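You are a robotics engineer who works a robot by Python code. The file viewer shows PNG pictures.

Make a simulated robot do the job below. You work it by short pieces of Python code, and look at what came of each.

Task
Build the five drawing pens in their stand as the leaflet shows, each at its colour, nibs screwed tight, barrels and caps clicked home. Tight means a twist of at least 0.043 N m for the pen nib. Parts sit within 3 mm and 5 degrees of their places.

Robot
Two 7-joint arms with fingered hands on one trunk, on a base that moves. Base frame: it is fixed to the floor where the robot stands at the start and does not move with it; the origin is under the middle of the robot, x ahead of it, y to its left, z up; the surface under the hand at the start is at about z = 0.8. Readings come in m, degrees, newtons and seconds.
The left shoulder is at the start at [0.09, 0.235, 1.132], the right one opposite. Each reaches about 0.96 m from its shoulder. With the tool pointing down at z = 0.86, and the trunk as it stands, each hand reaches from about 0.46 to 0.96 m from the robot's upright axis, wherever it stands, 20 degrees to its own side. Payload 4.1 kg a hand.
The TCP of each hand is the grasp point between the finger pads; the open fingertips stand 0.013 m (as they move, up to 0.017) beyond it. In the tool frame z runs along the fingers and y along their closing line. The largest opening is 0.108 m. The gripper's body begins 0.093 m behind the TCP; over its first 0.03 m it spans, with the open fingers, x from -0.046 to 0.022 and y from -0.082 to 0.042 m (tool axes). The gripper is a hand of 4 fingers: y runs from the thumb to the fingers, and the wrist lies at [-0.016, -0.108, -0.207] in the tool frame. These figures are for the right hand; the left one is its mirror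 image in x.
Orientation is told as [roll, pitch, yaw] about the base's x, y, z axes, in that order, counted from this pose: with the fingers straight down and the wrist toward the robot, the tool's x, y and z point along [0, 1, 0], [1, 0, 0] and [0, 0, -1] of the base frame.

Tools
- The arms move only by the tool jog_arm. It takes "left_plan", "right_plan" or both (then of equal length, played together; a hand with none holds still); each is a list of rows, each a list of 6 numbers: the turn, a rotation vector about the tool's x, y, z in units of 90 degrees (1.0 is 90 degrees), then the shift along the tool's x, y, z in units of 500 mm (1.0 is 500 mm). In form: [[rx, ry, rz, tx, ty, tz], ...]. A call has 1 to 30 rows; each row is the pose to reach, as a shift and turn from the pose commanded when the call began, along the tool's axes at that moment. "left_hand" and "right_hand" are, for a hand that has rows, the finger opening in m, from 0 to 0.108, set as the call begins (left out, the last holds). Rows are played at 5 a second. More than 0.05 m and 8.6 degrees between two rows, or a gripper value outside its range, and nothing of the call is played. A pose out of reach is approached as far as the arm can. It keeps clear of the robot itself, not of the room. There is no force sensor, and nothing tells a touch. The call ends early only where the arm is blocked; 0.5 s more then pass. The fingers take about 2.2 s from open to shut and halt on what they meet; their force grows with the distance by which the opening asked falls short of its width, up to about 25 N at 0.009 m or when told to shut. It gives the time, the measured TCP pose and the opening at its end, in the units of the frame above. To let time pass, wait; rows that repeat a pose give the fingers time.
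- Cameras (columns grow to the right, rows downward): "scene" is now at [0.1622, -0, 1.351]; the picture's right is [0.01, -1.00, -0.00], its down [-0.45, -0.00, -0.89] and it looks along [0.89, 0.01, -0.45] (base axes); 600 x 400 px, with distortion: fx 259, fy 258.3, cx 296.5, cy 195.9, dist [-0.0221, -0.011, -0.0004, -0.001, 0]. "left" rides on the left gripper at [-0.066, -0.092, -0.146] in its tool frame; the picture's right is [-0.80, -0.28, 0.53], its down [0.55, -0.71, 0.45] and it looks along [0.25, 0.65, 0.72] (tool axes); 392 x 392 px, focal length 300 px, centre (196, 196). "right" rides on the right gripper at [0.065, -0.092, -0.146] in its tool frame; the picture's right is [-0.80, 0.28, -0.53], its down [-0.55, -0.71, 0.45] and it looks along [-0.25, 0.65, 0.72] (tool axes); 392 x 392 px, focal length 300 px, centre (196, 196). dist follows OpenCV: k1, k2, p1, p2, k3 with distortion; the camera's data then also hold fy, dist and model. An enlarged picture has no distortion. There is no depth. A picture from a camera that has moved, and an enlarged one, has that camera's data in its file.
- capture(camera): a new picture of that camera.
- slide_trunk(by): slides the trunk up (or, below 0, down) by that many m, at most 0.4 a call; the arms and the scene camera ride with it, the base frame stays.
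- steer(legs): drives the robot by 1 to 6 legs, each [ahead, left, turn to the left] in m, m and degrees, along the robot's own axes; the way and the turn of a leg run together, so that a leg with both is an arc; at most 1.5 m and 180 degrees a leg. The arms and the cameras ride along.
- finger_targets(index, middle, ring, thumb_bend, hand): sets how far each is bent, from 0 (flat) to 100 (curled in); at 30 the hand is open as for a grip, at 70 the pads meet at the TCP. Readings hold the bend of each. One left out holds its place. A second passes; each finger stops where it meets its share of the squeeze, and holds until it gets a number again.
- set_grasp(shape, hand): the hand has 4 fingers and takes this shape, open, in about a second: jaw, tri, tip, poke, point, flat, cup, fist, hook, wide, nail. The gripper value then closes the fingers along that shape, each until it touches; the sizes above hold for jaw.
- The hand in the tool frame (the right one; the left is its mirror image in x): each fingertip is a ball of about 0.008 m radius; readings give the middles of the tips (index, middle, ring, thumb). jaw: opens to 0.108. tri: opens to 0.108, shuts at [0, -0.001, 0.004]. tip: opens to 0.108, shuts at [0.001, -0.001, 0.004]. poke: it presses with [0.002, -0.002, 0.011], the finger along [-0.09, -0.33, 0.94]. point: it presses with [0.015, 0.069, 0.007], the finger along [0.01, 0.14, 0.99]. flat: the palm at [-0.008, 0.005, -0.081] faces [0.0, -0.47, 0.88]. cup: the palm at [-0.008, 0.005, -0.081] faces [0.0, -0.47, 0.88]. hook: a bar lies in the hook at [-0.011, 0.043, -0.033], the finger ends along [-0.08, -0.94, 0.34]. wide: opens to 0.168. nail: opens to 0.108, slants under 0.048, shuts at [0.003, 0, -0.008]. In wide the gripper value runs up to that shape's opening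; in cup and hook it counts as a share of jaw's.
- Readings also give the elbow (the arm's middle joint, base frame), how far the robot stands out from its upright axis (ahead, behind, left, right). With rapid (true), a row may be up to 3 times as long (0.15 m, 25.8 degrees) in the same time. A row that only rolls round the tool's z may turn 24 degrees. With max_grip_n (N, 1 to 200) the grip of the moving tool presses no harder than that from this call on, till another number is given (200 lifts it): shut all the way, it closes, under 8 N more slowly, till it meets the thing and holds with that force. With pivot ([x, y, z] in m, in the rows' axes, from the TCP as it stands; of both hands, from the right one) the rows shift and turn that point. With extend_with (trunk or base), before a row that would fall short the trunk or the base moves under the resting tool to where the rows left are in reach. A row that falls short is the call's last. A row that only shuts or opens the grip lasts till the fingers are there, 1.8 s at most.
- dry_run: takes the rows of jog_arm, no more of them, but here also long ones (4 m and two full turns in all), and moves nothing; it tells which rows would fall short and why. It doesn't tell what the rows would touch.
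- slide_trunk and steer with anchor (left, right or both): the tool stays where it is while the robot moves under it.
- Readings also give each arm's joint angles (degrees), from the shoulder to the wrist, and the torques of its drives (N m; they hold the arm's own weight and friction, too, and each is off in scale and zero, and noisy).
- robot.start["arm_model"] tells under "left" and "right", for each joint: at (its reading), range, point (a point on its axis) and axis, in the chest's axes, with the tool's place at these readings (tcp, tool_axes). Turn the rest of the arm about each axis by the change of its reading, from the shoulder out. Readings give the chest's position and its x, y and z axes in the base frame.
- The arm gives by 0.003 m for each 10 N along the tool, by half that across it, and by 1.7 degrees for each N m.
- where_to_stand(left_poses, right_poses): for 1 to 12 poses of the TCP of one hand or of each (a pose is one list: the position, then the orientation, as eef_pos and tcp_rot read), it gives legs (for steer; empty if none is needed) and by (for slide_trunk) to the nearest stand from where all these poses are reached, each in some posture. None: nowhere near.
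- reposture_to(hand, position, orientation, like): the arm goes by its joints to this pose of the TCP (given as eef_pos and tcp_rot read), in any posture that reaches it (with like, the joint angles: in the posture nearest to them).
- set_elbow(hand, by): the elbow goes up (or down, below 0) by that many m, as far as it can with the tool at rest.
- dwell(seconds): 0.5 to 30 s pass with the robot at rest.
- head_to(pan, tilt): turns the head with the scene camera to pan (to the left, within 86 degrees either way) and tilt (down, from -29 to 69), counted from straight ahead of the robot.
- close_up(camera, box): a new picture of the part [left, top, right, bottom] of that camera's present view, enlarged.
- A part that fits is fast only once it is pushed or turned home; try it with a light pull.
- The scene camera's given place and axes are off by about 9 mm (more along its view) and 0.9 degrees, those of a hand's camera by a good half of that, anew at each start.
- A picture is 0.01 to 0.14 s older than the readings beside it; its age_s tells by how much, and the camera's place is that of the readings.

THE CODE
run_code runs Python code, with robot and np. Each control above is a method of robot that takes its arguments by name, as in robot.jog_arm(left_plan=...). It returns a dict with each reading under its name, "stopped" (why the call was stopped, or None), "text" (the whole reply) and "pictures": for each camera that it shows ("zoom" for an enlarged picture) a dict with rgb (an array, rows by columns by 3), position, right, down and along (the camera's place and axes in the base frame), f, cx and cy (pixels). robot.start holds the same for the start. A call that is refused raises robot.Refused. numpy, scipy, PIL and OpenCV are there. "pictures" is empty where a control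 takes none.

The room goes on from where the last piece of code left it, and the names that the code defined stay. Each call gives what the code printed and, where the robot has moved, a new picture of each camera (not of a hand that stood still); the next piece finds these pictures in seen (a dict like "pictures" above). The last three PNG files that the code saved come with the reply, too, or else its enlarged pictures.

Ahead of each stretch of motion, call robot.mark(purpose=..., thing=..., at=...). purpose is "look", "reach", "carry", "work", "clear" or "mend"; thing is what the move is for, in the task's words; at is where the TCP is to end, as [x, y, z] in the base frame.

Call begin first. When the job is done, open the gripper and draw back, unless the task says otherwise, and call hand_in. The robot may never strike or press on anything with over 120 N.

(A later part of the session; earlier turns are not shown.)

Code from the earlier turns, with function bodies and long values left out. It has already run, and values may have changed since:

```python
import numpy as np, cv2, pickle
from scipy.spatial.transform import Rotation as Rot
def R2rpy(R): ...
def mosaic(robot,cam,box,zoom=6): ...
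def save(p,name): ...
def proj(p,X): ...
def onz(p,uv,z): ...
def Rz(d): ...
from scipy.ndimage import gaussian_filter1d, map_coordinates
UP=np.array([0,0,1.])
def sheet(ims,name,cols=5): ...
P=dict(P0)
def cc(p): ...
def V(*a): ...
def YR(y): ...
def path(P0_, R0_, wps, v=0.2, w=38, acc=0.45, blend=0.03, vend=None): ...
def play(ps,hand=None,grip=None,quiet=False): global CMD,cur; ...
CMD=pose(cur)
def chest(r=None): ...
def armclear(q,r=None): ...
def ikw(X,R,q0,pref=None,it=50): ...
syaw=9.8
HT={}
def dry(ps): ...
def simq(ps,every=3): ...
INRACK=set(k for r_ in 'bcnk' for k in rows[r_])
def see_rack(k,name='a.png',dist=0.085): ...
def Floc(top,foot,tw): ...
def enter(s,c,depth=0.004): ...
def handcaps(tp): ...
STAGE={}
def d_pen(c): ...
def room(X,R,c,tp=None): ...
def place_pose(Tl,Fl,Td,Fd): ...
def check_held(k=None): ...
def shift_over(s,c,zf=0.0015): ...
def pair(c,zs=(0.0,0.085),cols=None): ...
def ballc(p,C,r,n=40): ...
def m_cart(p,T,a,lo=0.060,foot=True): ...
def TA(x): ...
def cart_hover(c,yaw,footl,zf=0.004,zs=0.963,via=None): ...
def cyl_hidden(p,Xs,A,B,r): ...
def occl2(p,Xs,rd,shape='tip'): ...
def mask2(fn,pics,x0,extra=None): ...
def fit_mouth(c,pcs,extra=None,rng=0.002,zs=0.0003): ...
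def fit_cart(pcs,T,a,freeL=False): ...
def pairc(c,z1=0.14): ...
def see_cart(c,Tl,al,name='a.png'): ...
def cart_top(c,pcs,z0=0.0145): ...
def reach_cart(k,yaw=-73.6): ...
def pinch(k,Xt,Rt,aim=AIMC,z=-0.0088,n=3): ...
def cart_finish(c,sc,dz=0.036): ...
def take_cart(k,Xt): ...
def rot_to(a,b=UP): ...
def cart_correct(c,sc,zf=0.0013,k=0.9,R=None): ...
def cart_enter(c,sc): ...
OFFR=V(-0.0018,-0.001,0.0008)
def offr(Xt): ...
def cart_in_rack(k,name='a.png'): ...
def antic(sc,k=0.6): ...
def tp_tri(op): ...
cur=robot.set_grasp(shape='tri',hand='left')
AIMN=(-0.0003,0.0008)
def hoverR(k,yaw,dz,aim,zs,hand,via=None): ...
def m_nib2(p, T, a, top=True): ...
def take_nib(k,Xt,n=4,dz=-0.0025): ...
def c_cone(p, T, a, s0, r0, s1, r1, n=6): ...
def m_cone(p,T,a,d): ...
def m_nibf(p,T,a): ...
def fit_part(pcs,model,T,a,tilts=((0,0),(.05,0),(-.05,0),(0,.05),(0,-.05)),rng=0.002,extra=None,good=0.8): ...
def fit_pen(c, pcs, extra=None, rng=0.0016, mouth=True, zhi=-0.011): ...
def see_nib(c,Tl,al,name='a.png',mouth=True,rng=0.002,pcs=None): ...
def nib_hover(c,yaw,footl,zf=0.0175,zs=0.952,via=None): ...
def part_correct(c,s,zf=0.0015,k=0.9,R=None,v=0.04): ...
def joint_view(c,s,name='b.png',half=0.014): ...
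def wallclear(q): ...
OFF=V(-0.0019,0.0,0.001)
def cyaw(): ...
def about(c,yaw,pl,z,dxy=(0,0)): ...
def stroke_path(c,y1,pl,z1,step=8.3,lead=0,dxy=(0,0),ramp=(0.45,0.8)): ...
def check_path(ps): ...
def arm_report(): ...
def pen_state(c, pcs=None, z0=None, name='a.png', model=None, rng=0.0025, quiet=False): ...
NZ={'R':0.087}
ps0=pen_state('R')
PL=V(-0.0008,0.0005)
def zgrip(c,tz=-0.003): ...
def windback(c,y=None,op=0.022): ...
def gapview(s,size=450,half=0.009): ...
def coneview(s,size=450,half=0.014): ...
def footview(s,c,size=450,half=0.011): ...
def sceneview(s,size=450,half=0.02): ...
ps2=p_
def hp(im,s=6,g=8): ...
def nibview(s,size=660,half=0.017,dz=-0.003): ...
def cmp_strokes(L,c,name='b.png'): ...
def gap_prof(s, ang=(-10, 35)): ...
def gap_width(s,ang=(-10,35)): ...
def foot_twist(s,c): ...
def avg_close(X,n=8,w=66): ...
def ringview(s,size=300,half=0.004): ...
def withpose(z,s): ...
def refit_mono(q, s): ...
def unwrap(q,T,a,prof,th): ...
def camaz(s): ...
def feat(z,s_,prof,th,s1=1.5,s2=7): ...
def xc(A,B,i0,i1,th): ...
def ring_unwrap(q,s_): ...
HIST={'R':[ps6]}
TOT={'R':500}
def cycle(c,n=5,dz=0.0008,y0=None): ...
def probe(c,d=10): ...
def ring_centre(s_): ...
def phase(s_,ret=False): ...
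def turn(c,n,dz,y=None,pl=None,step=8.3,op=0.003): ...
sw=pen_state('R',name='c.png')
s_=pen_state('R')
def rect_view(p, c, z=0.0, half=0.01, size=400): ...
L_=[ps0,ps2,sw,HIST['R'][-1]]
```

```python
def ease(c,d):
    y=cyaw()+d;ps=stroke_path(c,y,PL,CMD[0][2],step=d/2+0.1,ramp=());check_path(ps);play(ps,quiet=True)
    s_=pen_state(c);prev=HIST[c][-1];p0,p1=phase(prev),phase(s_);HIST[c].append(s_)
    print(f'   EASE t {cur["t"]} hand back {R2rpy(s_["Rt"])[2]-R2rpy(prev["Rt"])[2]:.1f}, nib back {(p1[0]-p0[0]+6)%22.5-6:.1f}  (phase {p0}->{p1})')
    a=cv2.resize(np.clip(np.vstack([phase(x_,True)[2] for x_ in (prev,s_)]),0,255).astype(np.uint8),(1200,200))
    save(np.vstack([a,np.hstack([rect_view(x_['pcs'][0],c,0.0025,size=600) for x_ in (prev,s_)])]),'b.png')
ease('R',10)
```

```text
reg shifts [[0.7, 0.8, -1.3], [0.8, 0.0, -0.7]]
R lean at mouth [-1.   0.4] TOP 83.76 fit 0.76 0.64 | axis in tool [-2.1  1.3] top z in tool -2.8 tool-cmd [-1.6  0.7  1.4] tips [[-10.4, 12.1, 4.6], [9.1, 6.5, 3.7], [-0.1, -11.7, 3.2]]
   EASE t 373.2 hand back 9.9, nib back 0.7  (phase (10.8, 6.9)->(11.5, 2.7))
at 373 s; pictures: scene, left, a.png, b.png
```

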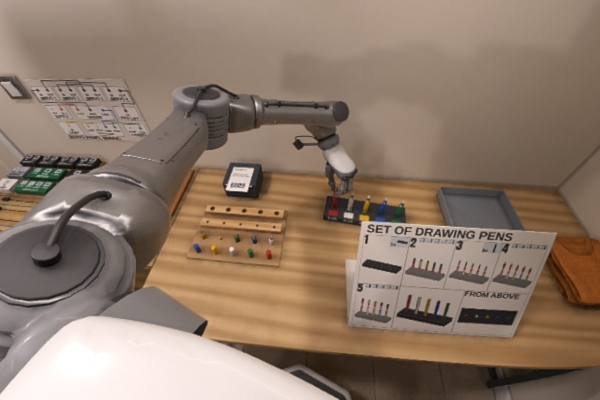

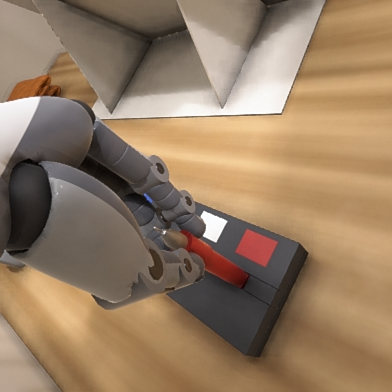

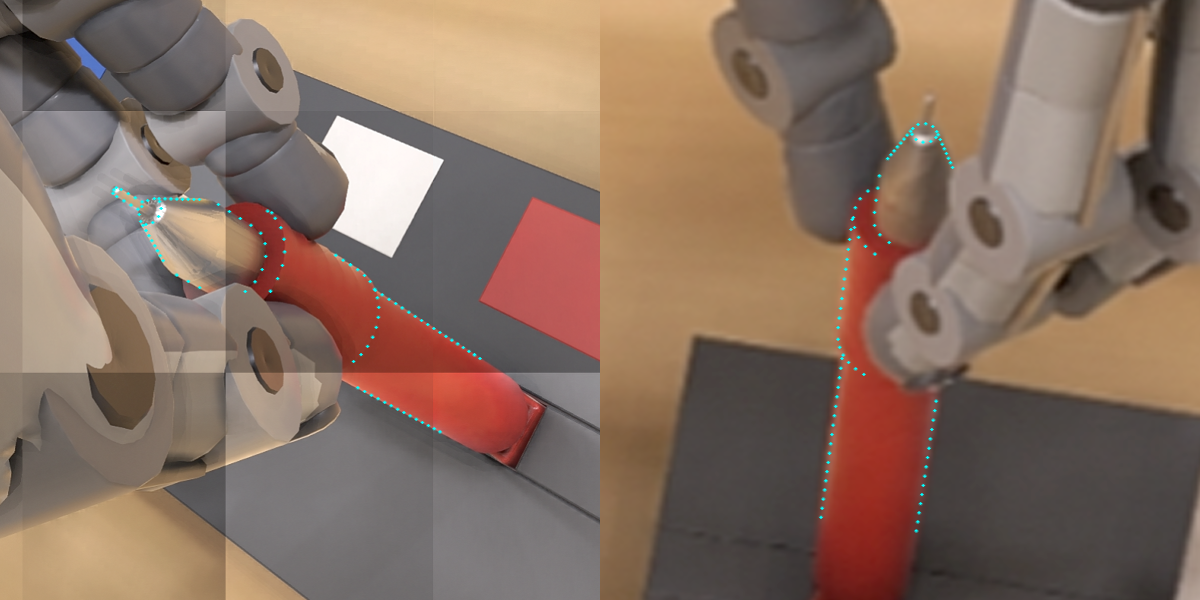

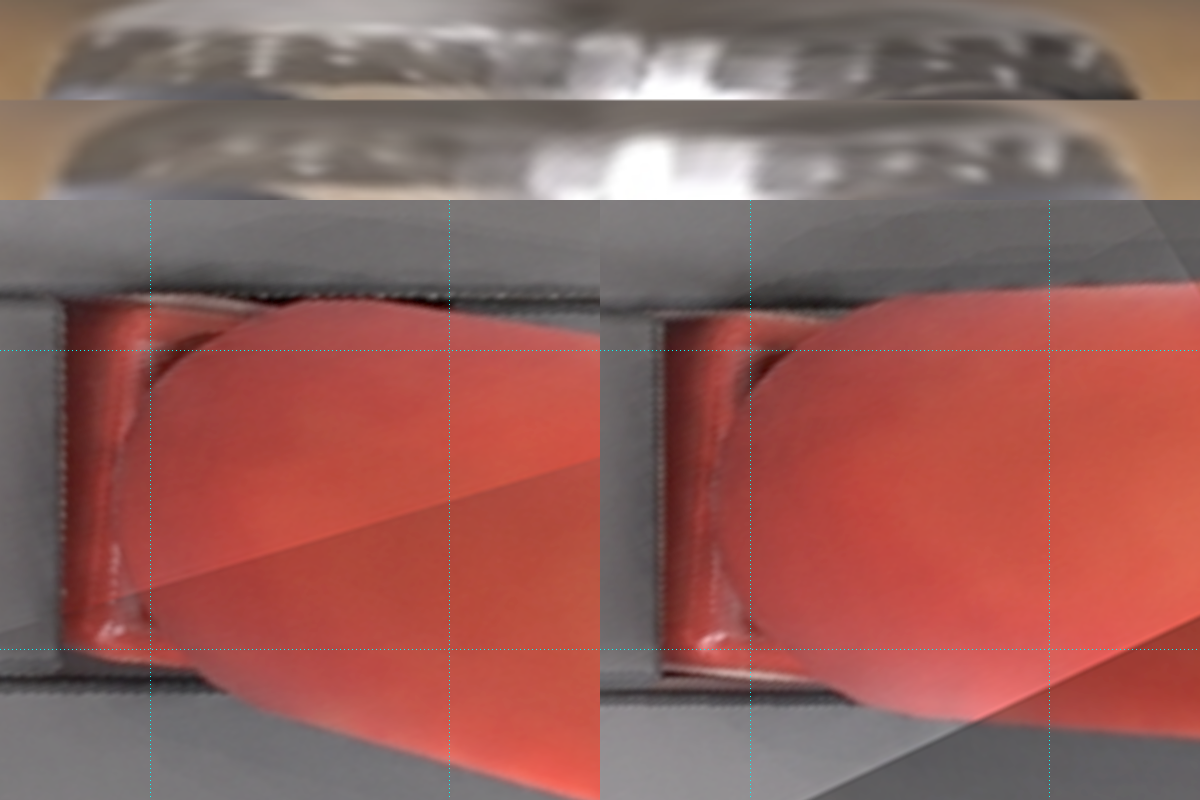

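```python
ease('R',7)
```

```text
reg shifts [[0.7, 0.3, -0.6], [0.8, 0.1, -0.6]]
R lean at mouth [-0.6  1. ] TOP 83.98 fit 0.71 0.55 | axis in tool [-1.8  0.7] top z in tool -3.3 tool-cmd [-1.6  1.   1.1] tips [[-10.6, 10.5, 5.5], [9.1, 6.5, 3.7], [0.4, -12.2, 3.8]]
   EASE t 374.1 hand back 6.9, nib back 2.0  (phase (11.5, 2.7)->(13.5, 1.5))
at 374 s; pictures: scene, left, a.png, b.png
```

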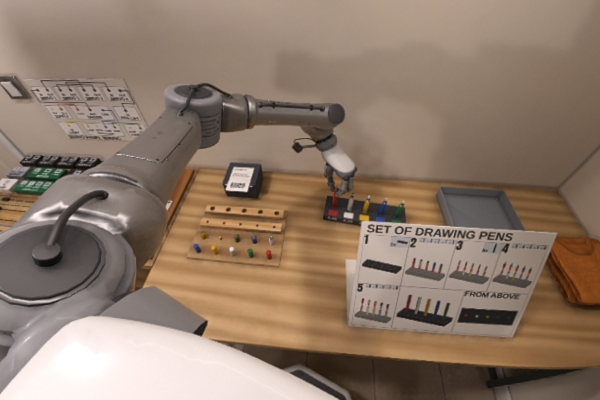

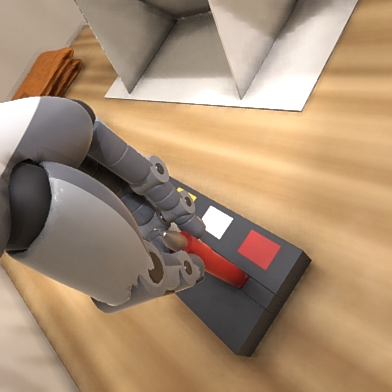

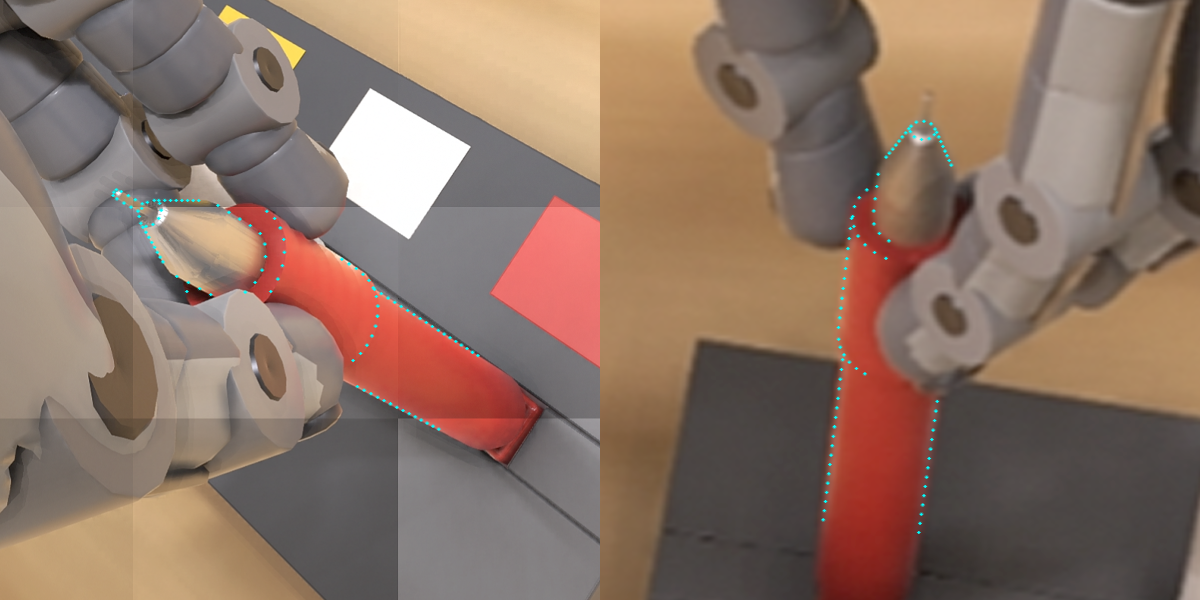

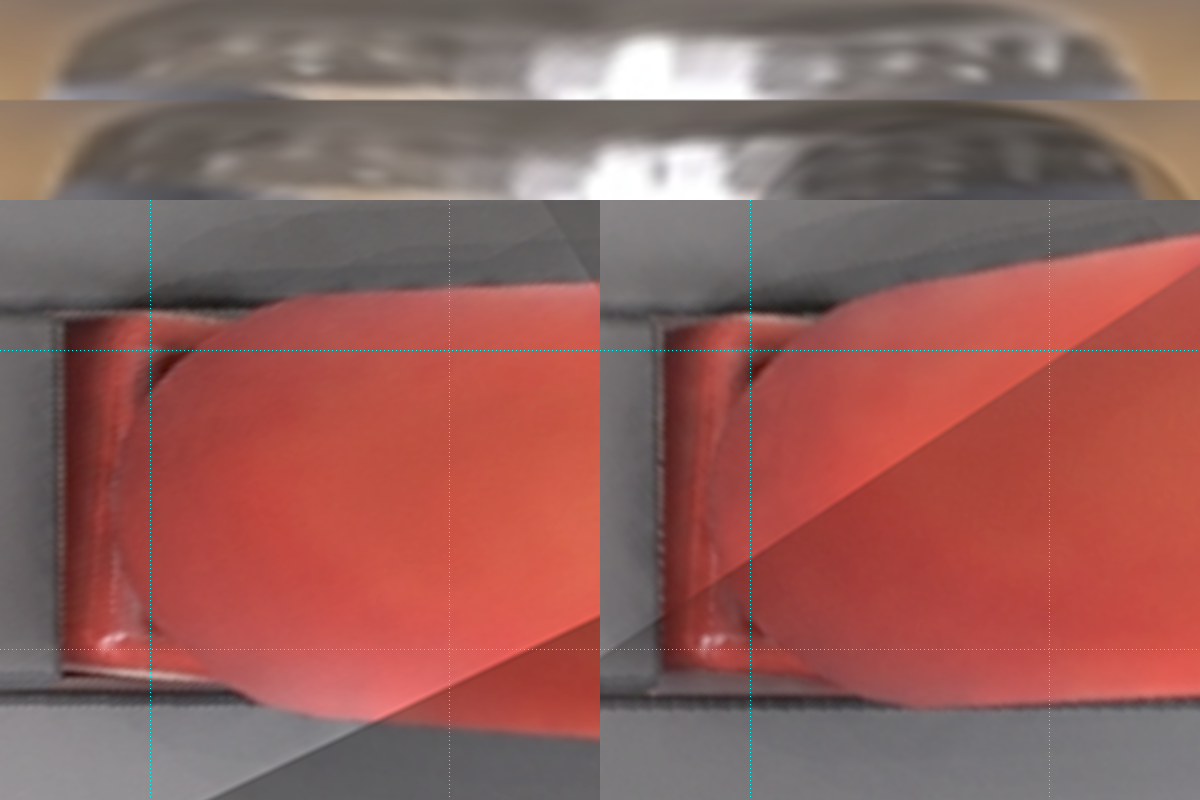

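```python
ease('R',4.5)
def twist_meas(s_,c,half=0.010,size=500):
    # slope of the foot's nearest face: line up its brightness profiles along the edge
    p=s_['pcs'][0];d=Rz(syaw).T@(p['position']-P['h'+c]);res=[]
    for k in range(4):
        n_=Rz(90*k)@V(1,0,0);f=(n_@d)/np.hypot(d[0],d[1])
        if f<0.55: continue
        N=Rz(syaw)@n_;T_=np.cross(UP,N);ts=np.arange(-0.0042,0.00421,0.0001);ns=np.arange(0.0040,0.0075,0.00003)
        X=P['h'+c]+V(0,0,0.0025)+ts[:,None,None]*T_+ns[None,:,None]*N;uv=proj(p,X).astype(np.float32)
        U=cv2.remap(p['rgb'].astype(np.float32),uv[...,0],uv[...,1],cv2.INTER_CUBIC)[...,0];U=U/U.mean(1,keepdims=True)
        G=gaussian_filter1d(U,2,axis=1,order=1);best=[]
        for a in np.arange(-8,8.01,0.25):
            A=np.array([np.interp(ns+t*np.tan(np.radians(a)),ns,g) for t,g in zip(ts,G)]);m=(ns>0.0056)&(ns<0.0069)
            best.append(((A.mean(0)[m]**2).sum(),a))
        res.append((k,round(f,2),max(best)[1]))
    return res
for s_ in [ps0,ps2,sw]+HIST['R'][-4:]: print(twist_meas(s_,'R'),phase(s_))
```

```text
reg shifts [[0.9, 0.2, -1.3], [0.8, 0.1, -0.6]]
R lean at mouth [-0.9  1.2] TOP 83.81 fit 0.71 0.58 | axis in tool [-1.8  0.6] top z in tool -2.9 tool-cmd [-1.9  1.2  1.3] tips [[-10.6, 10.5, 5.5], [9.8, 7.4, 2.5], [0.4, -12.2, 3.8]]
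   EASE t 375.0 hand back 4.4, nib back 0.3  (phase (13.5, 1.5)->(13.8, 2.4))
[(1, np.float64(0.82), np.float64(-1.25)), (2, np.float64(0.57), np.float64(0.0))] (15.4, 1.8)
[(1, np.float64(0.99), np.float64(0.0))] (17.7, 5.5)
[(1, np.float64(0.7), np.float64(6.5)), (2, np.float64(0.71), np.float64(4.75))] (17.9, 1.3)
[(1, np.float64(0.98), np.float64(5.0))] (10.8, 6.9)
[(1, np.float64(1.0), np.float64(4.25))] (11.5, 2.7)
[(1, np.float64(0.99), np.float64(3.75))] (13.5, 1.5)
[(1, np.float64(0.98), np.float64(2.0))] (13.8, 2.4)
at 375 s; pictures: scene, left, a.png, b.png
```

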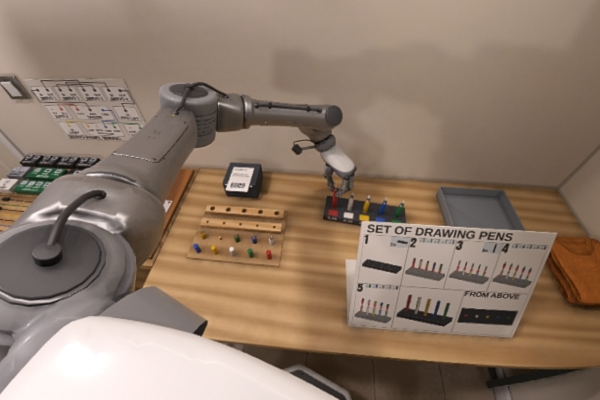

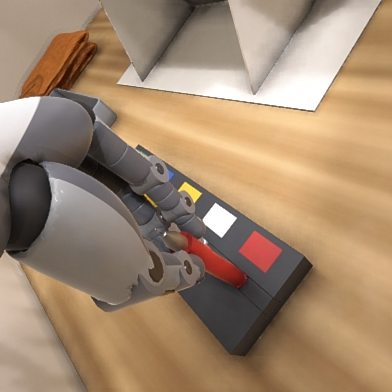

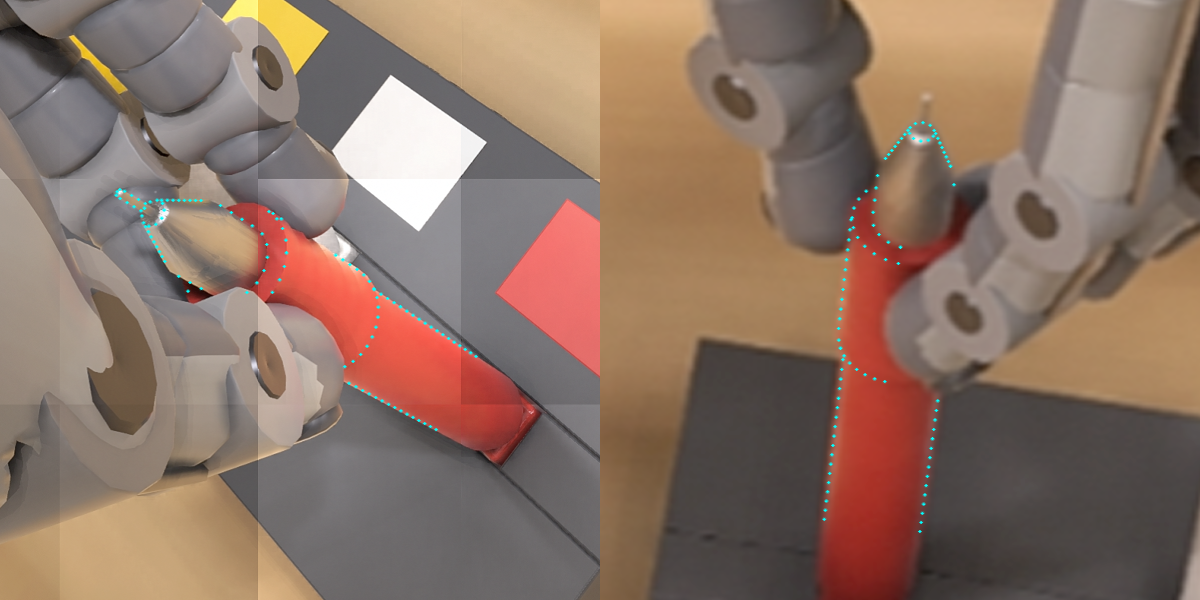

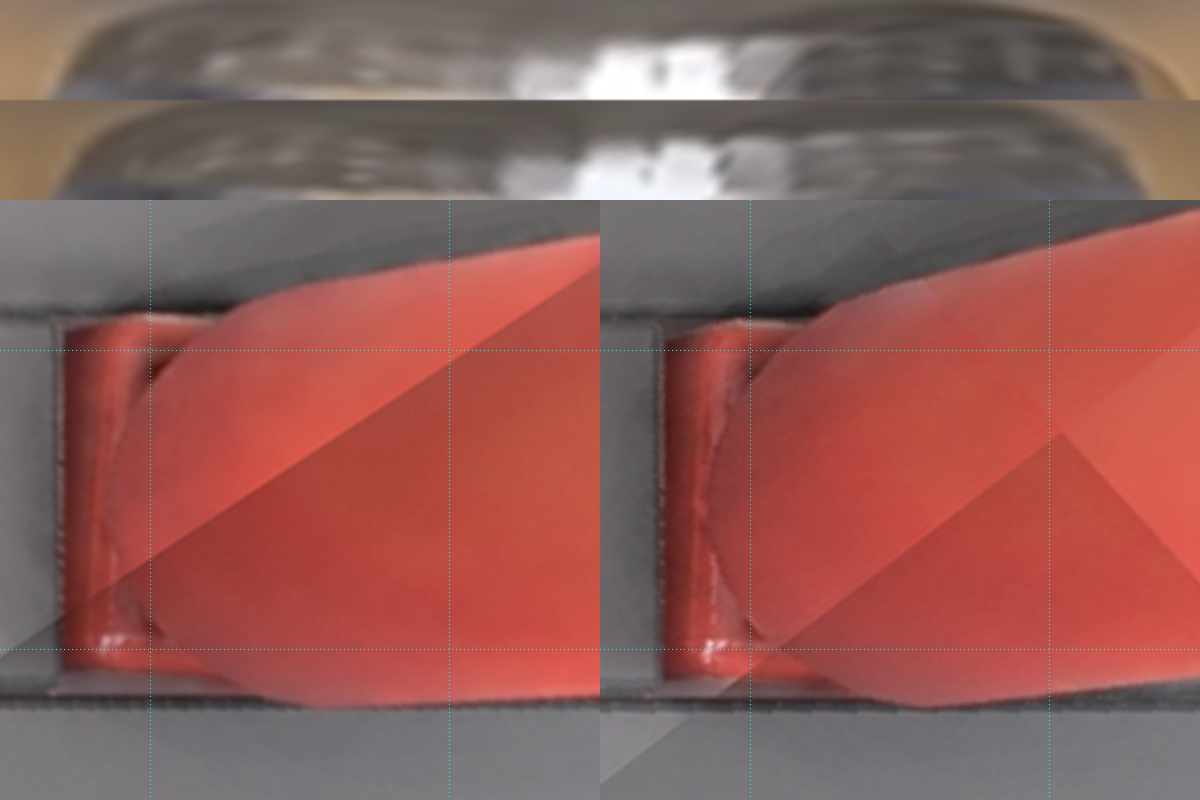

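```python
STAGE['R']='n';HT['R']=0.105
sp=cc(dict(robot.capture(camera='scene')['pictures']['scene'],cam='scene'))
print('cam',sp['position']);print(robot.start['text'][:1500] if 'text' in robot.start else list(robot.start))
z=cc(mosaic(robot,'scene',[120,280,600,400],2));save(z,'a.png')
print(z['rgb'].shape)
```

```text
cam [ 0.3804 -0.3314  1.5314]
t: 0.0
left_eef_pos: [0.6067, 0.1875, 1.0289]
left_tcp_rot: [0.0, 0.1, 0.1]
left_opening: 0.1075
left_shape: jaw
left_bend: [30.0, 30.0, 30.0, 30.0]
left_fingertips: [[-0.0084, 0.0609, 0.0043], [0.0103, 0.062, 0.004], [0.0285, 0.0623, -0.0007], [0.0072, -0.0607, 0.0013]]
left_joint angles: [68.8, 62.1, -48.7, 129.7, 60.8, -94.8, 75.9]
left_joint torques: [20.26, 8.06, 7.38, -0.64, -1.35, 0.25, 0.36]
left_elbow: [0.3667, 0.5017, 1.1279]
right_eef_pos: [0.5881, -0.3304, 1.066]
right_tcp_rot: [-0.1, 0.0, 0.0]
right_opening: 0.1079
right_shape: jaw
right_bend: [30.0, 30.0, 30.0, 30.0]
right_fingertips: [[0.0087, 0.0611, 0.0037], [-0.0103, 0.0625, 0.0036], [-0.0281, 0.0619, -0.0002], [-0.0069, -0.0613, 0.0021]]
right_joint angles: [54.2, 74.0, -18.7, 106.4, -108.3, 92.8, -144.1]
right_joint torques: [16.59, 13.11, 10.99, 0.06, 0.33, -0.95, 0.02]
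right_elbow: [0.2823, -0.5694, 1.12]
trunk travel left (down, up): [-0.625, 0.315]
robot x, y, heading: [-0.0003, 0.0001, 0.2]
stands out: [0.689, 0.289, 0.576, 0.65]
chest position: [0.0054, -0.0001, 1.1173]
chest axes: [[1.0, 0.0, -0.004], [0.0, 1.0, 0.0006], [0.004, -0.0006, 1.0]]
head pan, tilt: [0.4, 26.7]
(448, 1033, 3)
at 375 s; pictures: a.png
```

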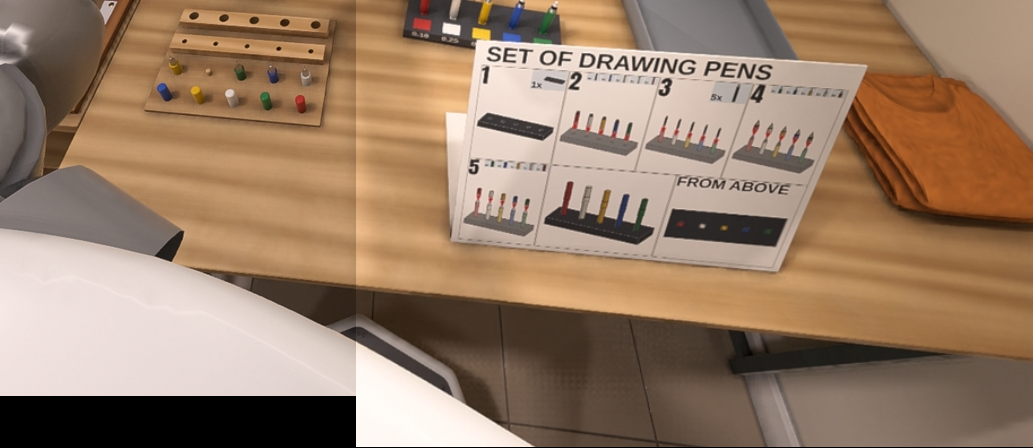

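```python
e1,e2=onz(z,(356,287),0.804),onz(z,(1033,358),0.804);n_=np.cross(UP,(e2-e1)/np.linalg.norm(e2-e1));B0=V(0.2537,-0.3486,0.804)
print('edge',e1,e2,'normal',n_,'dist from base axis',(e1-B0)@n_)
for h in (0.15,0.3,0.45): print(h,[np.round(Rz(-4.7).T@(onz(z,uv,h)-V(0.2537,-0.3486,0)),3).tolist() for uv in ((358,315),(455,372),(470,412))])
def ranges(dx,dy,dz,cols='WYBG'):
    global chest
    C,A=chest(cur);old=chest;chest=lambda r=None:(C+V(dx,dy,dz),A);out={}
    try:
        for c in cols:
            X=P['h'+c]+V(0.0017,0,0.081);q,ok=ikw(X,YR(-75),V(76,44,-87,86,104,-36,-28),it=80);lim=[]
            for sg in (1,-1):
                qq=q.copy();last=None
                for y in np.arange(-75,-75+sg*180,sg*4):
                    qq,ok=ikw(X,YR(y),qq,it=20)
                    if not ok or qq[3]<45 or min(armclear(qq))<0.022 or wallclear(qq)<0.034: break
                    last=int(y)
                lim.append(last)
            out[c]=lim
    finally: chest=old
    return out
for d in ((0,0,0),(0,0,0.06),(0.04,-0.03,0),(0.04,-0.03,0.08),(0.05,-0.1,0),(0.05,-0.1,0.1),(0.07,-0.17,0.1),(0.09,-0.1,0.11)): print(d,ranges(*d))
```

```text
edge [ 0.489  -0.2793  0.804 ] [ 0.7221 -1.0419  0.804 ] normal [ 0.9563  0.2924 -0.    ] dist from base axis 0.245251752104408
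0.15 [[0.273, 0.113, 0.15], [0.275, -0.128, 0.15], [0.225, -0.179, 0.15]]
0.3 [[0.257, 0.104, 0.3], [0.259, -0.111, 0.3], [0.215, -0.156, 0.3]]
0.45 [[0.241, 0.094, 0.45], [0.243, -0.094, 0.45], [0.204, -0.134, 0.45]]
(0, 0, 0) {'W': [-3, -131], 'Y': [-23, -123], 'B': [-31, -115], 'G': [-35, -99]}
(0, 0, 0.06) {'W': [-7, -123], 'Y': [-23, -111], 'B': [-31, -103], 'G': [-35, -91]}
(0.04, -0.03, 0) {'W': [-3, -131], 'Y': [-23, -143], 'B': [-31, -143], 'G': [-35, -127]}
(0.04, -0.03, 0.08) {'W': [-7, -131], 'Y': [-23, -135], 'B': [-31, -123], 'G': [-35, -111]}
(0.05, -0.1, 0) {'W': [-3, -131], 'Y': [-23, -143], 'B': [-31, -171], 'G': [-35, -147]}
(0.05, -0.1, 0.1) {'W': [-7, -131], 'Y': [-23, -143], 'B': [-31, -131], 'G': [-35, -119]}
(0.07, -0.17, 0.1) {'W': [-7, -131], 'Y': [-23, -143], 'B': [-31, -159], 'G': [-35, -143]}
(0.09, -0.1, 0.11) {'W': [-7, -131], 'Y': [-23, -143], 'B': [-31, -163], 'G': [-35, -143]}
at 375 s; pictures: none, as the robot has not moved
```

```python
def YL(yaw,lean): return YR(yaw)@Rot.from_euler('x',lean,degrees=True).as_matrix()
print('wrist offset with lean +12',YL(0,12)@V(0.016,-0.108,-0.207))
def about2(c,yaw,lean,zc,pl=None):
    # zc: height of the point between the fingertips; it lies on the pen's axis
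    pl=PL if pl is None else pl;R=YL(yaw,lean);X=P['h'+c]-R@V(pl[0],pl[1],0.004)-OFF;X[2]=zc-(R@V(pl[0],pl[1],0.004))[2]-OFF[2];return X,R
old=dict(STAGE)
for lean in (8,12,16):
  for c in 'WYBG':
    for k in 'RWYBG': STAGE[k]='n' if 'RWYBG'.index(k)<'RWYBG'.index(c) else 'c'
    zc=P['h'+c][2]+0.0775;q,ok=ikw(*about2(c,-75,lean,zc),V(76,44,-87,86,104,-36,-28),it=80);lim=[];mr=[]
    for sg in (1,-1):
        qq=q.copy();last=None;why=''
        for y in np.arange(-75,-75+sg*200,sg*5):
            X,R=about2(c,y,lean,zc);qq,ok=ikw(X,R,qq,it=20);rm=min(room(X,R,c,tp_tri(0.022)).values())
            why='ik' if not ok else 'elbow' if qq[3]<42 else 'leaf' if min(armclear(qq))<0.022 else 'wall' if wallclear(qq)<0.034 else 'room' if rm<4 else ''
            if why: break
            last=(int(y),np.round(qq).astype(int).tolist());mr.append(round(rm))
        lim.append((last,why))
    print(lean,c,lim,'min room',min(mr))
STAGE.update(old)
```

```text
wrist offset with lean +12 [-0.0626  0.016   0.2249]
8 W [((40, [66, 35, -85, 92, 47, -87, 122]), 'room'), ((-220, [79, 20, -92, 55, 101, -96, -166]), 'ik')] min room 6
8 Y [((10, [61, 32, -77, 90, 38, -77, 92]), 'leaf'), ((-145, [73, 18, -69, 42, 105, -87, -106]), 'elbow')] min room 10
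8 B [((-5, [62, 27, -75, 84, 39, -71, 76]), 'leaf'), ((-120, [71, 16, -64, 46, 100, -76, -79]), 'elbow')] min room 10
8 G [((-10, [65, 20, -75, 75, 41, -68, 71]), 'leaf'), ((-105, [72, 12, -65, 43, 97, -68, -64]), 'elbow')] min room 10
12 W [((40, [67, 36, -84, 91, 51, -84, 120]), 'room'), ((-225, [79, 24, -92, 64, 98, -92, -166]), 'ik')] min room 6
12 Y [((40, [70, 29, -85, 84, 53, -84, 121]), 'room'), ((-170, [76, 15, -78, 42, 105, -91, -126]), 'elbow')] min room 6
12 B [((40, [72, 21, -85, 75, 55, -84, 120]), 'room'), ((-130, [73, 14, -67, 43, 99, -80, -88]), 'elbow')] min room 6
12 G [((40, [74, 12, -85, 64, 56, -83, 117]), 'room'), ((-105, [74, 11, -67, 43, 95, -68, -62]), 'elbow')] min room 6
16 W [((40, [68, 37, -84, 90, 56, -82, 118]), 'room'), ((-230, [79, 28, -92, 71, 95, -88, -167]), 'ik')] min room 6
16 Y [((40, [71, 30, -85, 83, 58, -82, 118]), 'room'), ((-225, [79, 19, -90, 60, 96, -90, -165]), 'ik')] min room 6
16 B [((40, [73, 22, -85, 74, 59, -82, 117]), 'room'), ((-140, [75, 13, -71, 43, 99, -81, -95]), 'elbow')] min room 6
16 G [((40, [75, 13, -85, 63, 61, -81, 115]), 'room'), ((-100, [74, 11, -71, 45, 93, -67, -53]), 'elbow')] min room 6
at 375 s; pictures: none, as the robot has not moved
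```

```python
def torows(ps):
    Pc,Rc=CMD;out=[];prev=np.zeros(3)
    for X,R in ps:
        v=Rot.from_matrix(Rc.T@R).as_rotvec();n=np.linalg.norm(v)
        if n>1e-6:
            w=v*(1-2*np.pi/n)
            if np.linalg.norm(w-prev)<np.linalg.norm(v-prev): v=w
        prev=v;out.append(list(np.r_[np.degrees(v)/90,Rc.T@(X-Pc)/0.5]))
    return out
def leave_and_hover(thing,k,yaw,dz,aim,zs,op=0.027,op0=0.023,thing2=''):
    robot.mark(purpose='clear',thing=thing,at=[float(CMD[0][0]),float(CMD[0][1]),zs])
    play([CMD],hand=op0,grip=12,quiet=True)
    robot.mark(purpose='reach',thing=thing2,at=[float(v) for v in P[k]])
    X,R=CMD;Rn=YR(yaw);t=P[k]-Rn@V(aim[0],aim[1],0)-OFFR;t[2]=P[k][2]+dz
    d=(t-X);d[2]=0;L=np.linalg.norm(d);d/=L
    mid=V(0.885,-0.19,zs) if X[1]<-0.26 else V(X[0],X[1],zs)+d*0.06
    y_mid=np.clip(R2rpy(R)[2],-100,-70)
    wps=[(V(X[0],X[1],zs+0.004),R),(mid,YR(y_mid if X[1]>=-0.26 else -76)),(V(t[0],t[1],max(t[2]+0.03,0.9)),Rn),(t,Rn)]
    ps=path(X,R,wps,v=0.2,blend=0.02);sq=simq(ps)
    assert all(a[0] for a in sq[-3:]) and min(a[2] for a in sq)>0.012,sq
    tp=tp_tri(op);c=min('RWYBG',key=lambda c:np.linalg.norm((P['h'+c]-X)[:2]))
    rm=min(min(room(a,b,c,tp).values()) for a,b in ps[:14]);print('room on the way out',rm);assert rm>1.5
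    dd=dry(ps);assert dd.startswith('every'),dd
    play(ps,hand=op)
    return see_rack(k,dist=0.125)
Xt,Rt,q=leave_and_hover('red nib','nW',-73,0.036,AIMN,0.96,thing2='white nib')
```

```text
room on the way out 16.9
t 380.2 cmd [ 0.7352 -0.0894  0.8703] err mm [-0.2  0.7 -0.5] rot [-0.4, -0.1, -72.9] open 0.0266 elb [0.5478, 0.2109, 1.3099] q [56, 81, -101, 123, 68, -13, -10] clr 0.23  
regR 168 0.68 0.71 shift [ 0.2  1.  -0.1] turn [0.35 0.38 0.11]
nW in tool [-0.3  0.7 36.1] tool-cmd [-1.8 -0.7  0.1] rpy [ -0.1   -0.56 -73.05] tips [[-8.9, 20.8, 4.4], [1.4, -21.9, 2.4]]
at 380 s; pictures: scene, left, a.png
```

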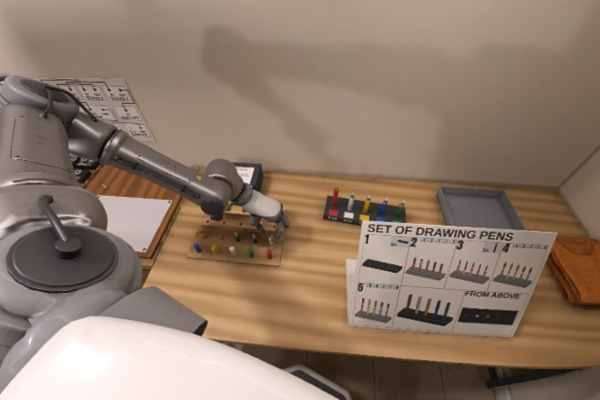

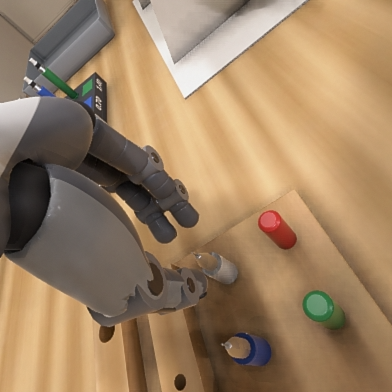

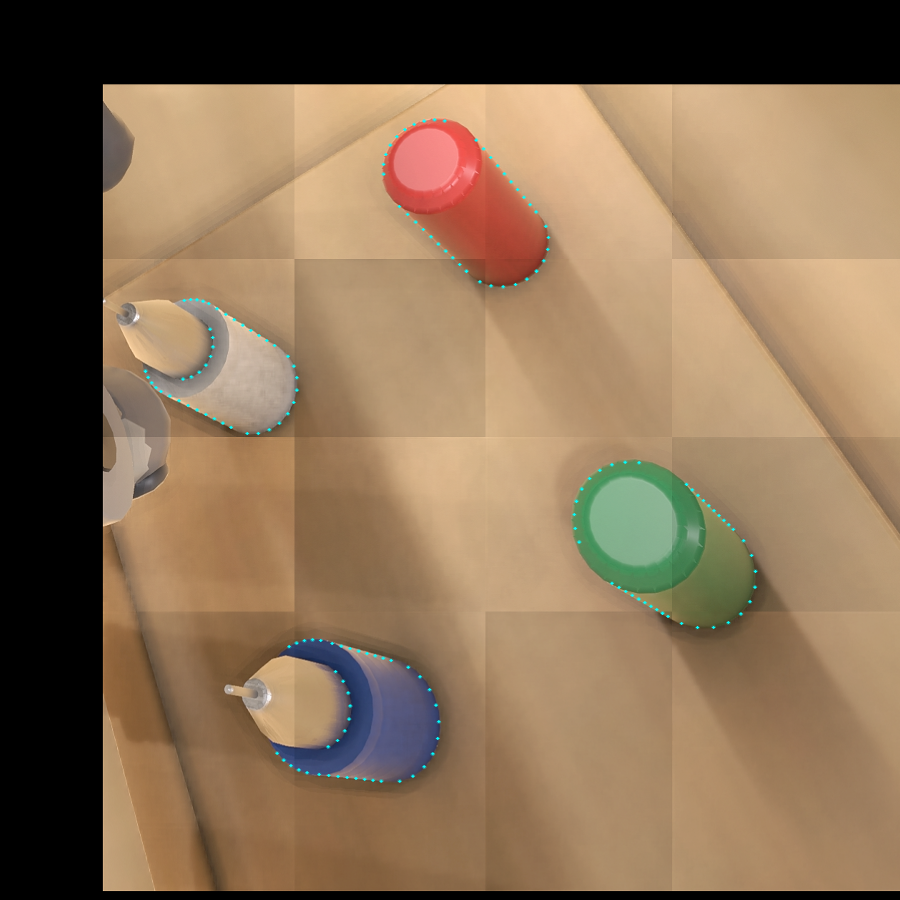

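```python
Tl=take_nib('nW',Xt)
assert check_held()>0.02
INRACK.discard('nW')
nib_hover('W',-80,V(-0.0009,0.0006,Tl[2]+0.0252),zf=0.0075,zs=0.968)
sn=see_nib('W',V(-0.001,0.0007,Tl[2]),V(0,0,-1))
```

```text
t 382.0 cmd [ 0.7352 -0.0895  0.8313] err mm [-1.3  2.   0.1] rot [-0.3, -0.1, -73.0] open 0.0266 elb [0.5533, 0.2015, 1.2836] q [51, 77, -100, 118, 65, -11, -10] clr 0.24  
regR 168 0.66 0.76 shift [-0.6  0.8 -0.7] turn [0.28 0.32 0.03]
nW in tool [-2.   1.7 -1.6] tool-cmd [-0.4  0.4  1.5] rpy [ -0.03  -0.54 -73.07] tips [[-8.9, 20.8, 4.4], [1.4, -21.9, 2.4]]
t 382.9 cmd [ 0.7342 -0.0904  0.8306] err mm [ 0.1 -1.1  1.7] rot [-0.3, -0.2, -73.0] open 0.0069 elb [0.5511, 0.2062, 1.2783] q [51, 77, -99, 118, 64, -11, -9] clr 0.236  
held? tips [[-9.1, 10.0, 5.1], [10.0, 11.7, 4.6], [-0.4, -16.4, 4.2]] open 0.0069
regR 124 0.68 0.92 shift [ 0.6  0.  -0.2] turn [0.28 0.43 0.08]
nib in tool [-0.2  0.2 -1.9]
held? tips [[-9.1, 10.0, 5.1], [10.0, 11.7, 4.6], [-0.4, -16.4, 4.2]] open 0.0069
t 387.1 cmd [ 0.9436 -0.2826  0.9274] err mm [-1.7  1.2  1. ] rot [-0.2, 0.0, -80.0] open 0.0049 elb [0.7072, 0.0382, 1.288] q [73, 49, -89, 88, 108, -34, -35] clr 0.154  
reg shifts [[-0.4, -0.2, -0.7], [0.7, 0.1, -0.6]]
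nib fit 0.79 0.38 tilt [ 1.1 -2.8] top in tool [ 0.9 -0.4 -4. ] foot [ 0.7 -1.6 21. ] tool-cmd [-1.2  1.7  2. ]
mouth-hole [-0.3  0.  67.6] 0.76 FOOT-MOUTH [ 1.59  4.27 11.12] tips [[-10.0, 7.9, 4.5], [9.1, 10.2, 3.6], [0.2, -14.0, 2.5]]
at 387 s; pictures: scene, left, c.png, a.png
```

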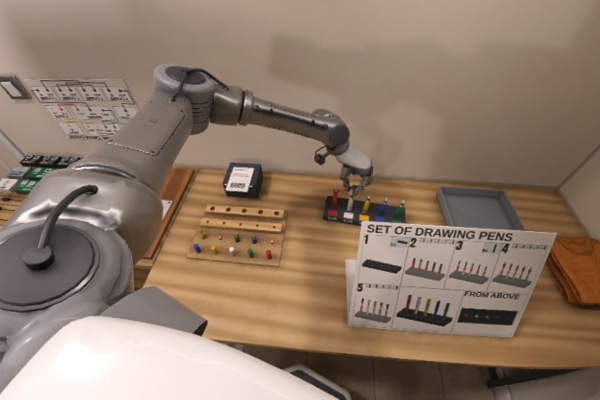

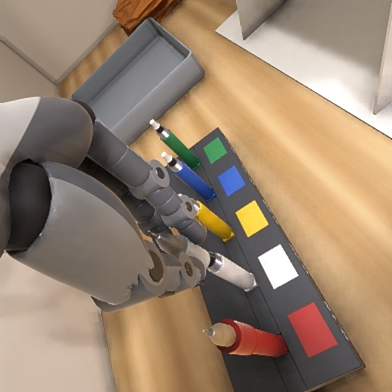

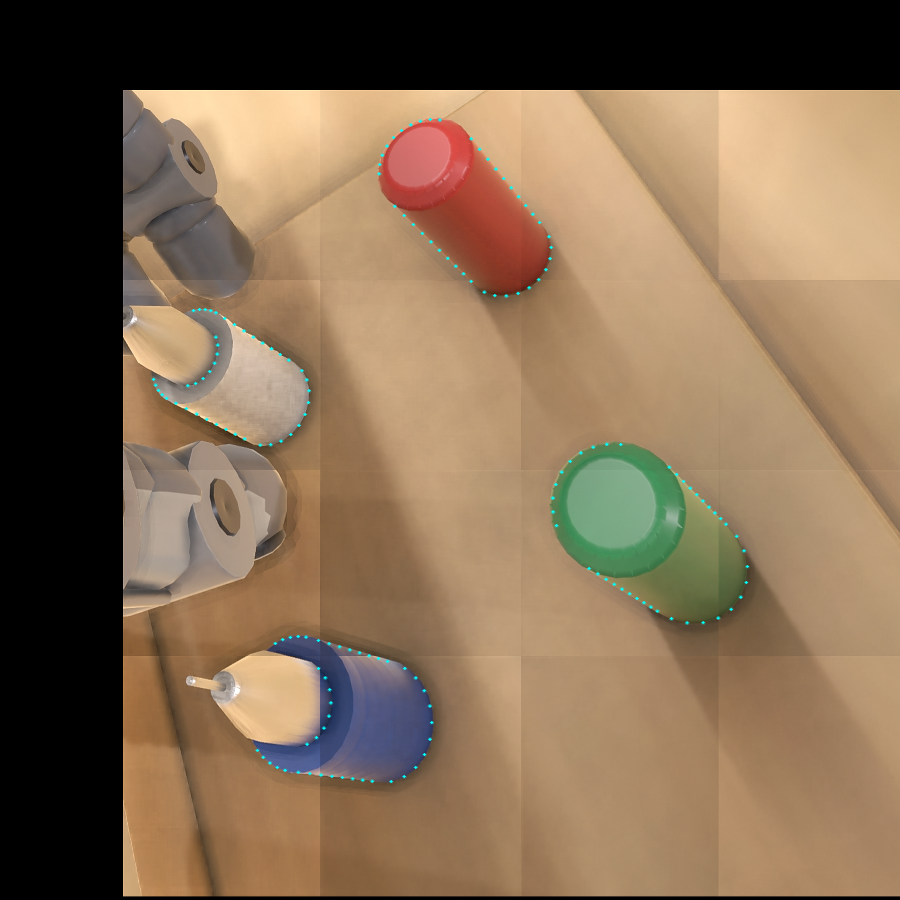

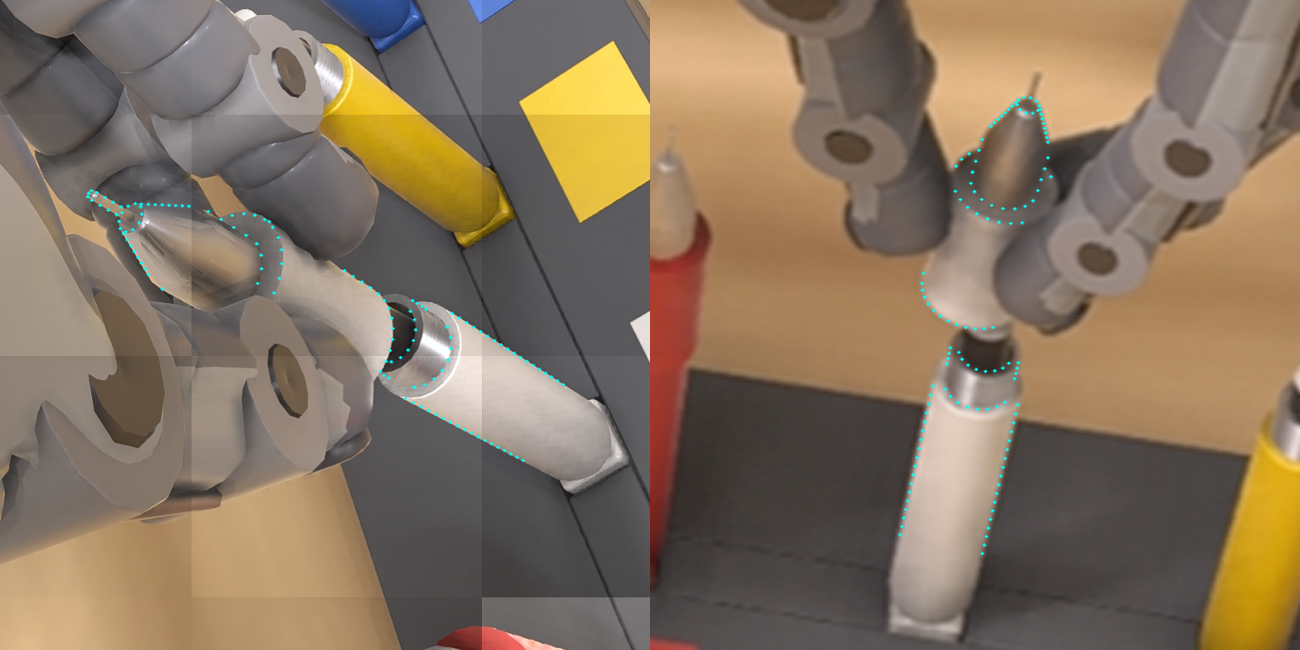

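```python
robot.mark(purpose='mend',thing='white nib',at=[float(v) for v in CMD[0]+V(-0.0012,-0.003,0.002)])
X,R=CMD;d=V(-0.0011,-0.0028,0)
play([(X+V(0,0,0.002),R),(X+0.5*d+V(0,0,0.003),R),(X+d+V(0,0,0.003),R),(X+d+V(0,0,0.002),R)])
sn=see_nib('W',sn['Tl'],sn['al'])
```

```text
t 388.5 cmd [ 0.9425 -0.2854  0.9294] err mm [-0.8  1.5  1. ] rot [-0.2, 0.1, -80.0] open 0.0043 elb [0.7085, 0.0375, 1.287] q [74, 48, -89, 88, 107, -34, -34] clr 0.152  
reg shifts [[0.9, 1.1, -1.8], [0.8, 0.1, -0.6]]
nib fit 0.78 0.35 tilt [ 0.4 -2.7] top in tool [ 0.9 -0.4 -3.9] foot [ 1.  -1.5 21.1] tool-cmd [-1.3  0.5  2.3]
mouth-hole [-0.3  0.1 67.6] 0.82 FOOT-MOUTH [ 0.65  0.2  13.36] tips [[-10.0, 7.9, 4.5], [9.1, 10.2, 3.6], [0.1, -13.6, 3.6]]
at 389 s; pictures: scene, left, a.png
```

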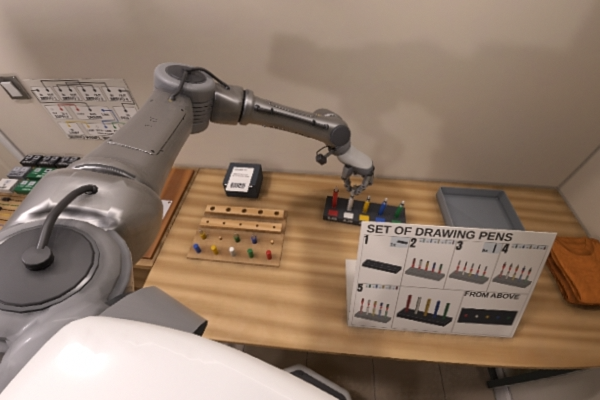

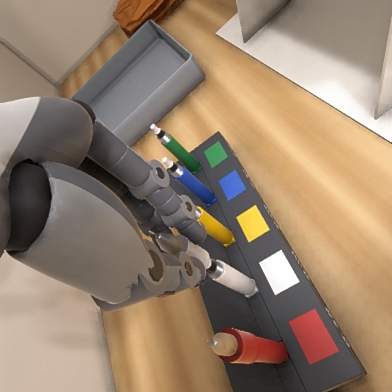

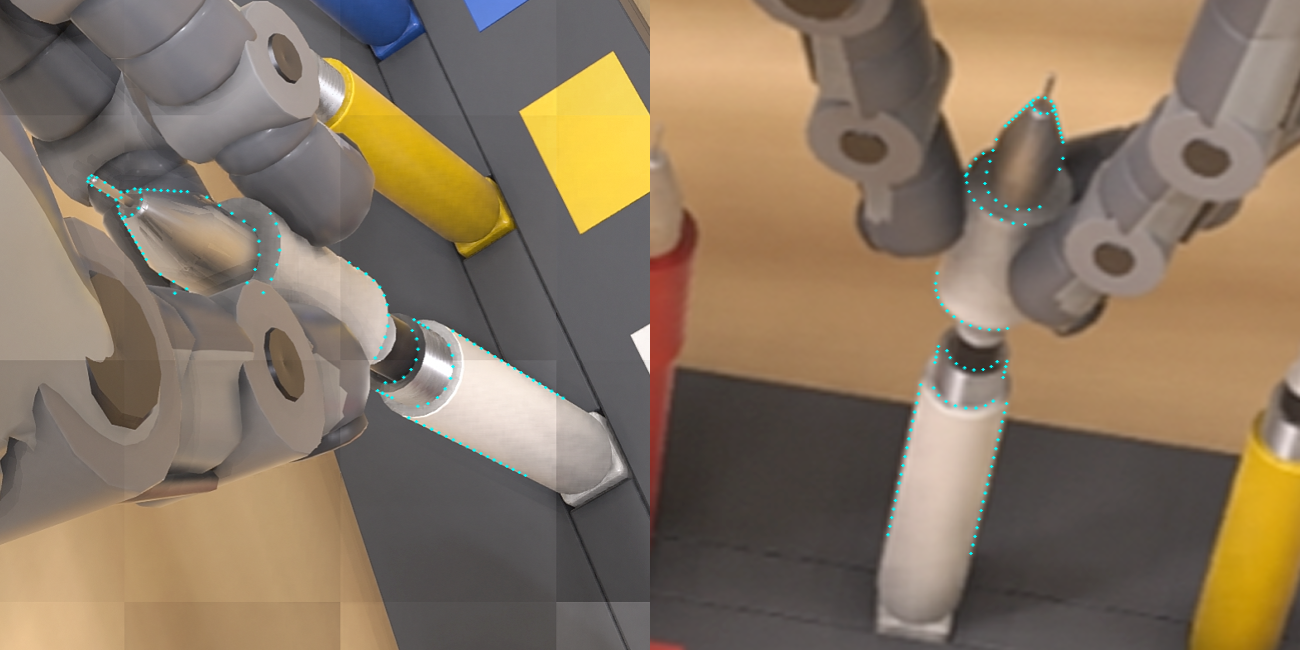

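```python
robot.mark(purpose='carry',thing='white nib',at=[float(v) for v in CMD[0]-V(0,0,0.018)])
def bias(s,b=(0.0002,0)):
    s=dict(s);s['e']=s['e']-V(b[0],b[1],0);return s
part_correct('W',bias(antic(sn,0.4)),R=rot_to(sn['a'])@CMD[1],zf=0.0018)
sn=see_nib('W',sn['Tl'],sn['al'],rng=0.001)
```

```text
t 389.8 cmd [ 0.942  -0.2843  0.9179] err mm [-1.3  0.1  0.2] rot [-0.1, -2.5, -80.1] open 0.0048 elb [0.7009, 0.0409, 1.2746] q [71, 48, -87, 87, 108, -33, -38] clr 0.155  
reg shifts [[0.3, 0.1, -1.3], [0.7, 0.2, -0.7]]
nib fit 0.85 0.33 tilt [0.6 0.4] top in tool [ 1.  -0.4 -4. ] foot [ 0.8 -1.3 20.9] tool-cmd [-1.4 -0.1  1.3]
mouth-hole [-0.6  0.3 66. ] 0.75 FOOT-MOUTH [ 0.46 -0.69  2.52] tips [[-10.0, 7.9, 4.5], [9.1, 10.2, 3.6], [0.1, -13.6, 3.6]]
at 390 s; pictures: scene, left, a.png
```

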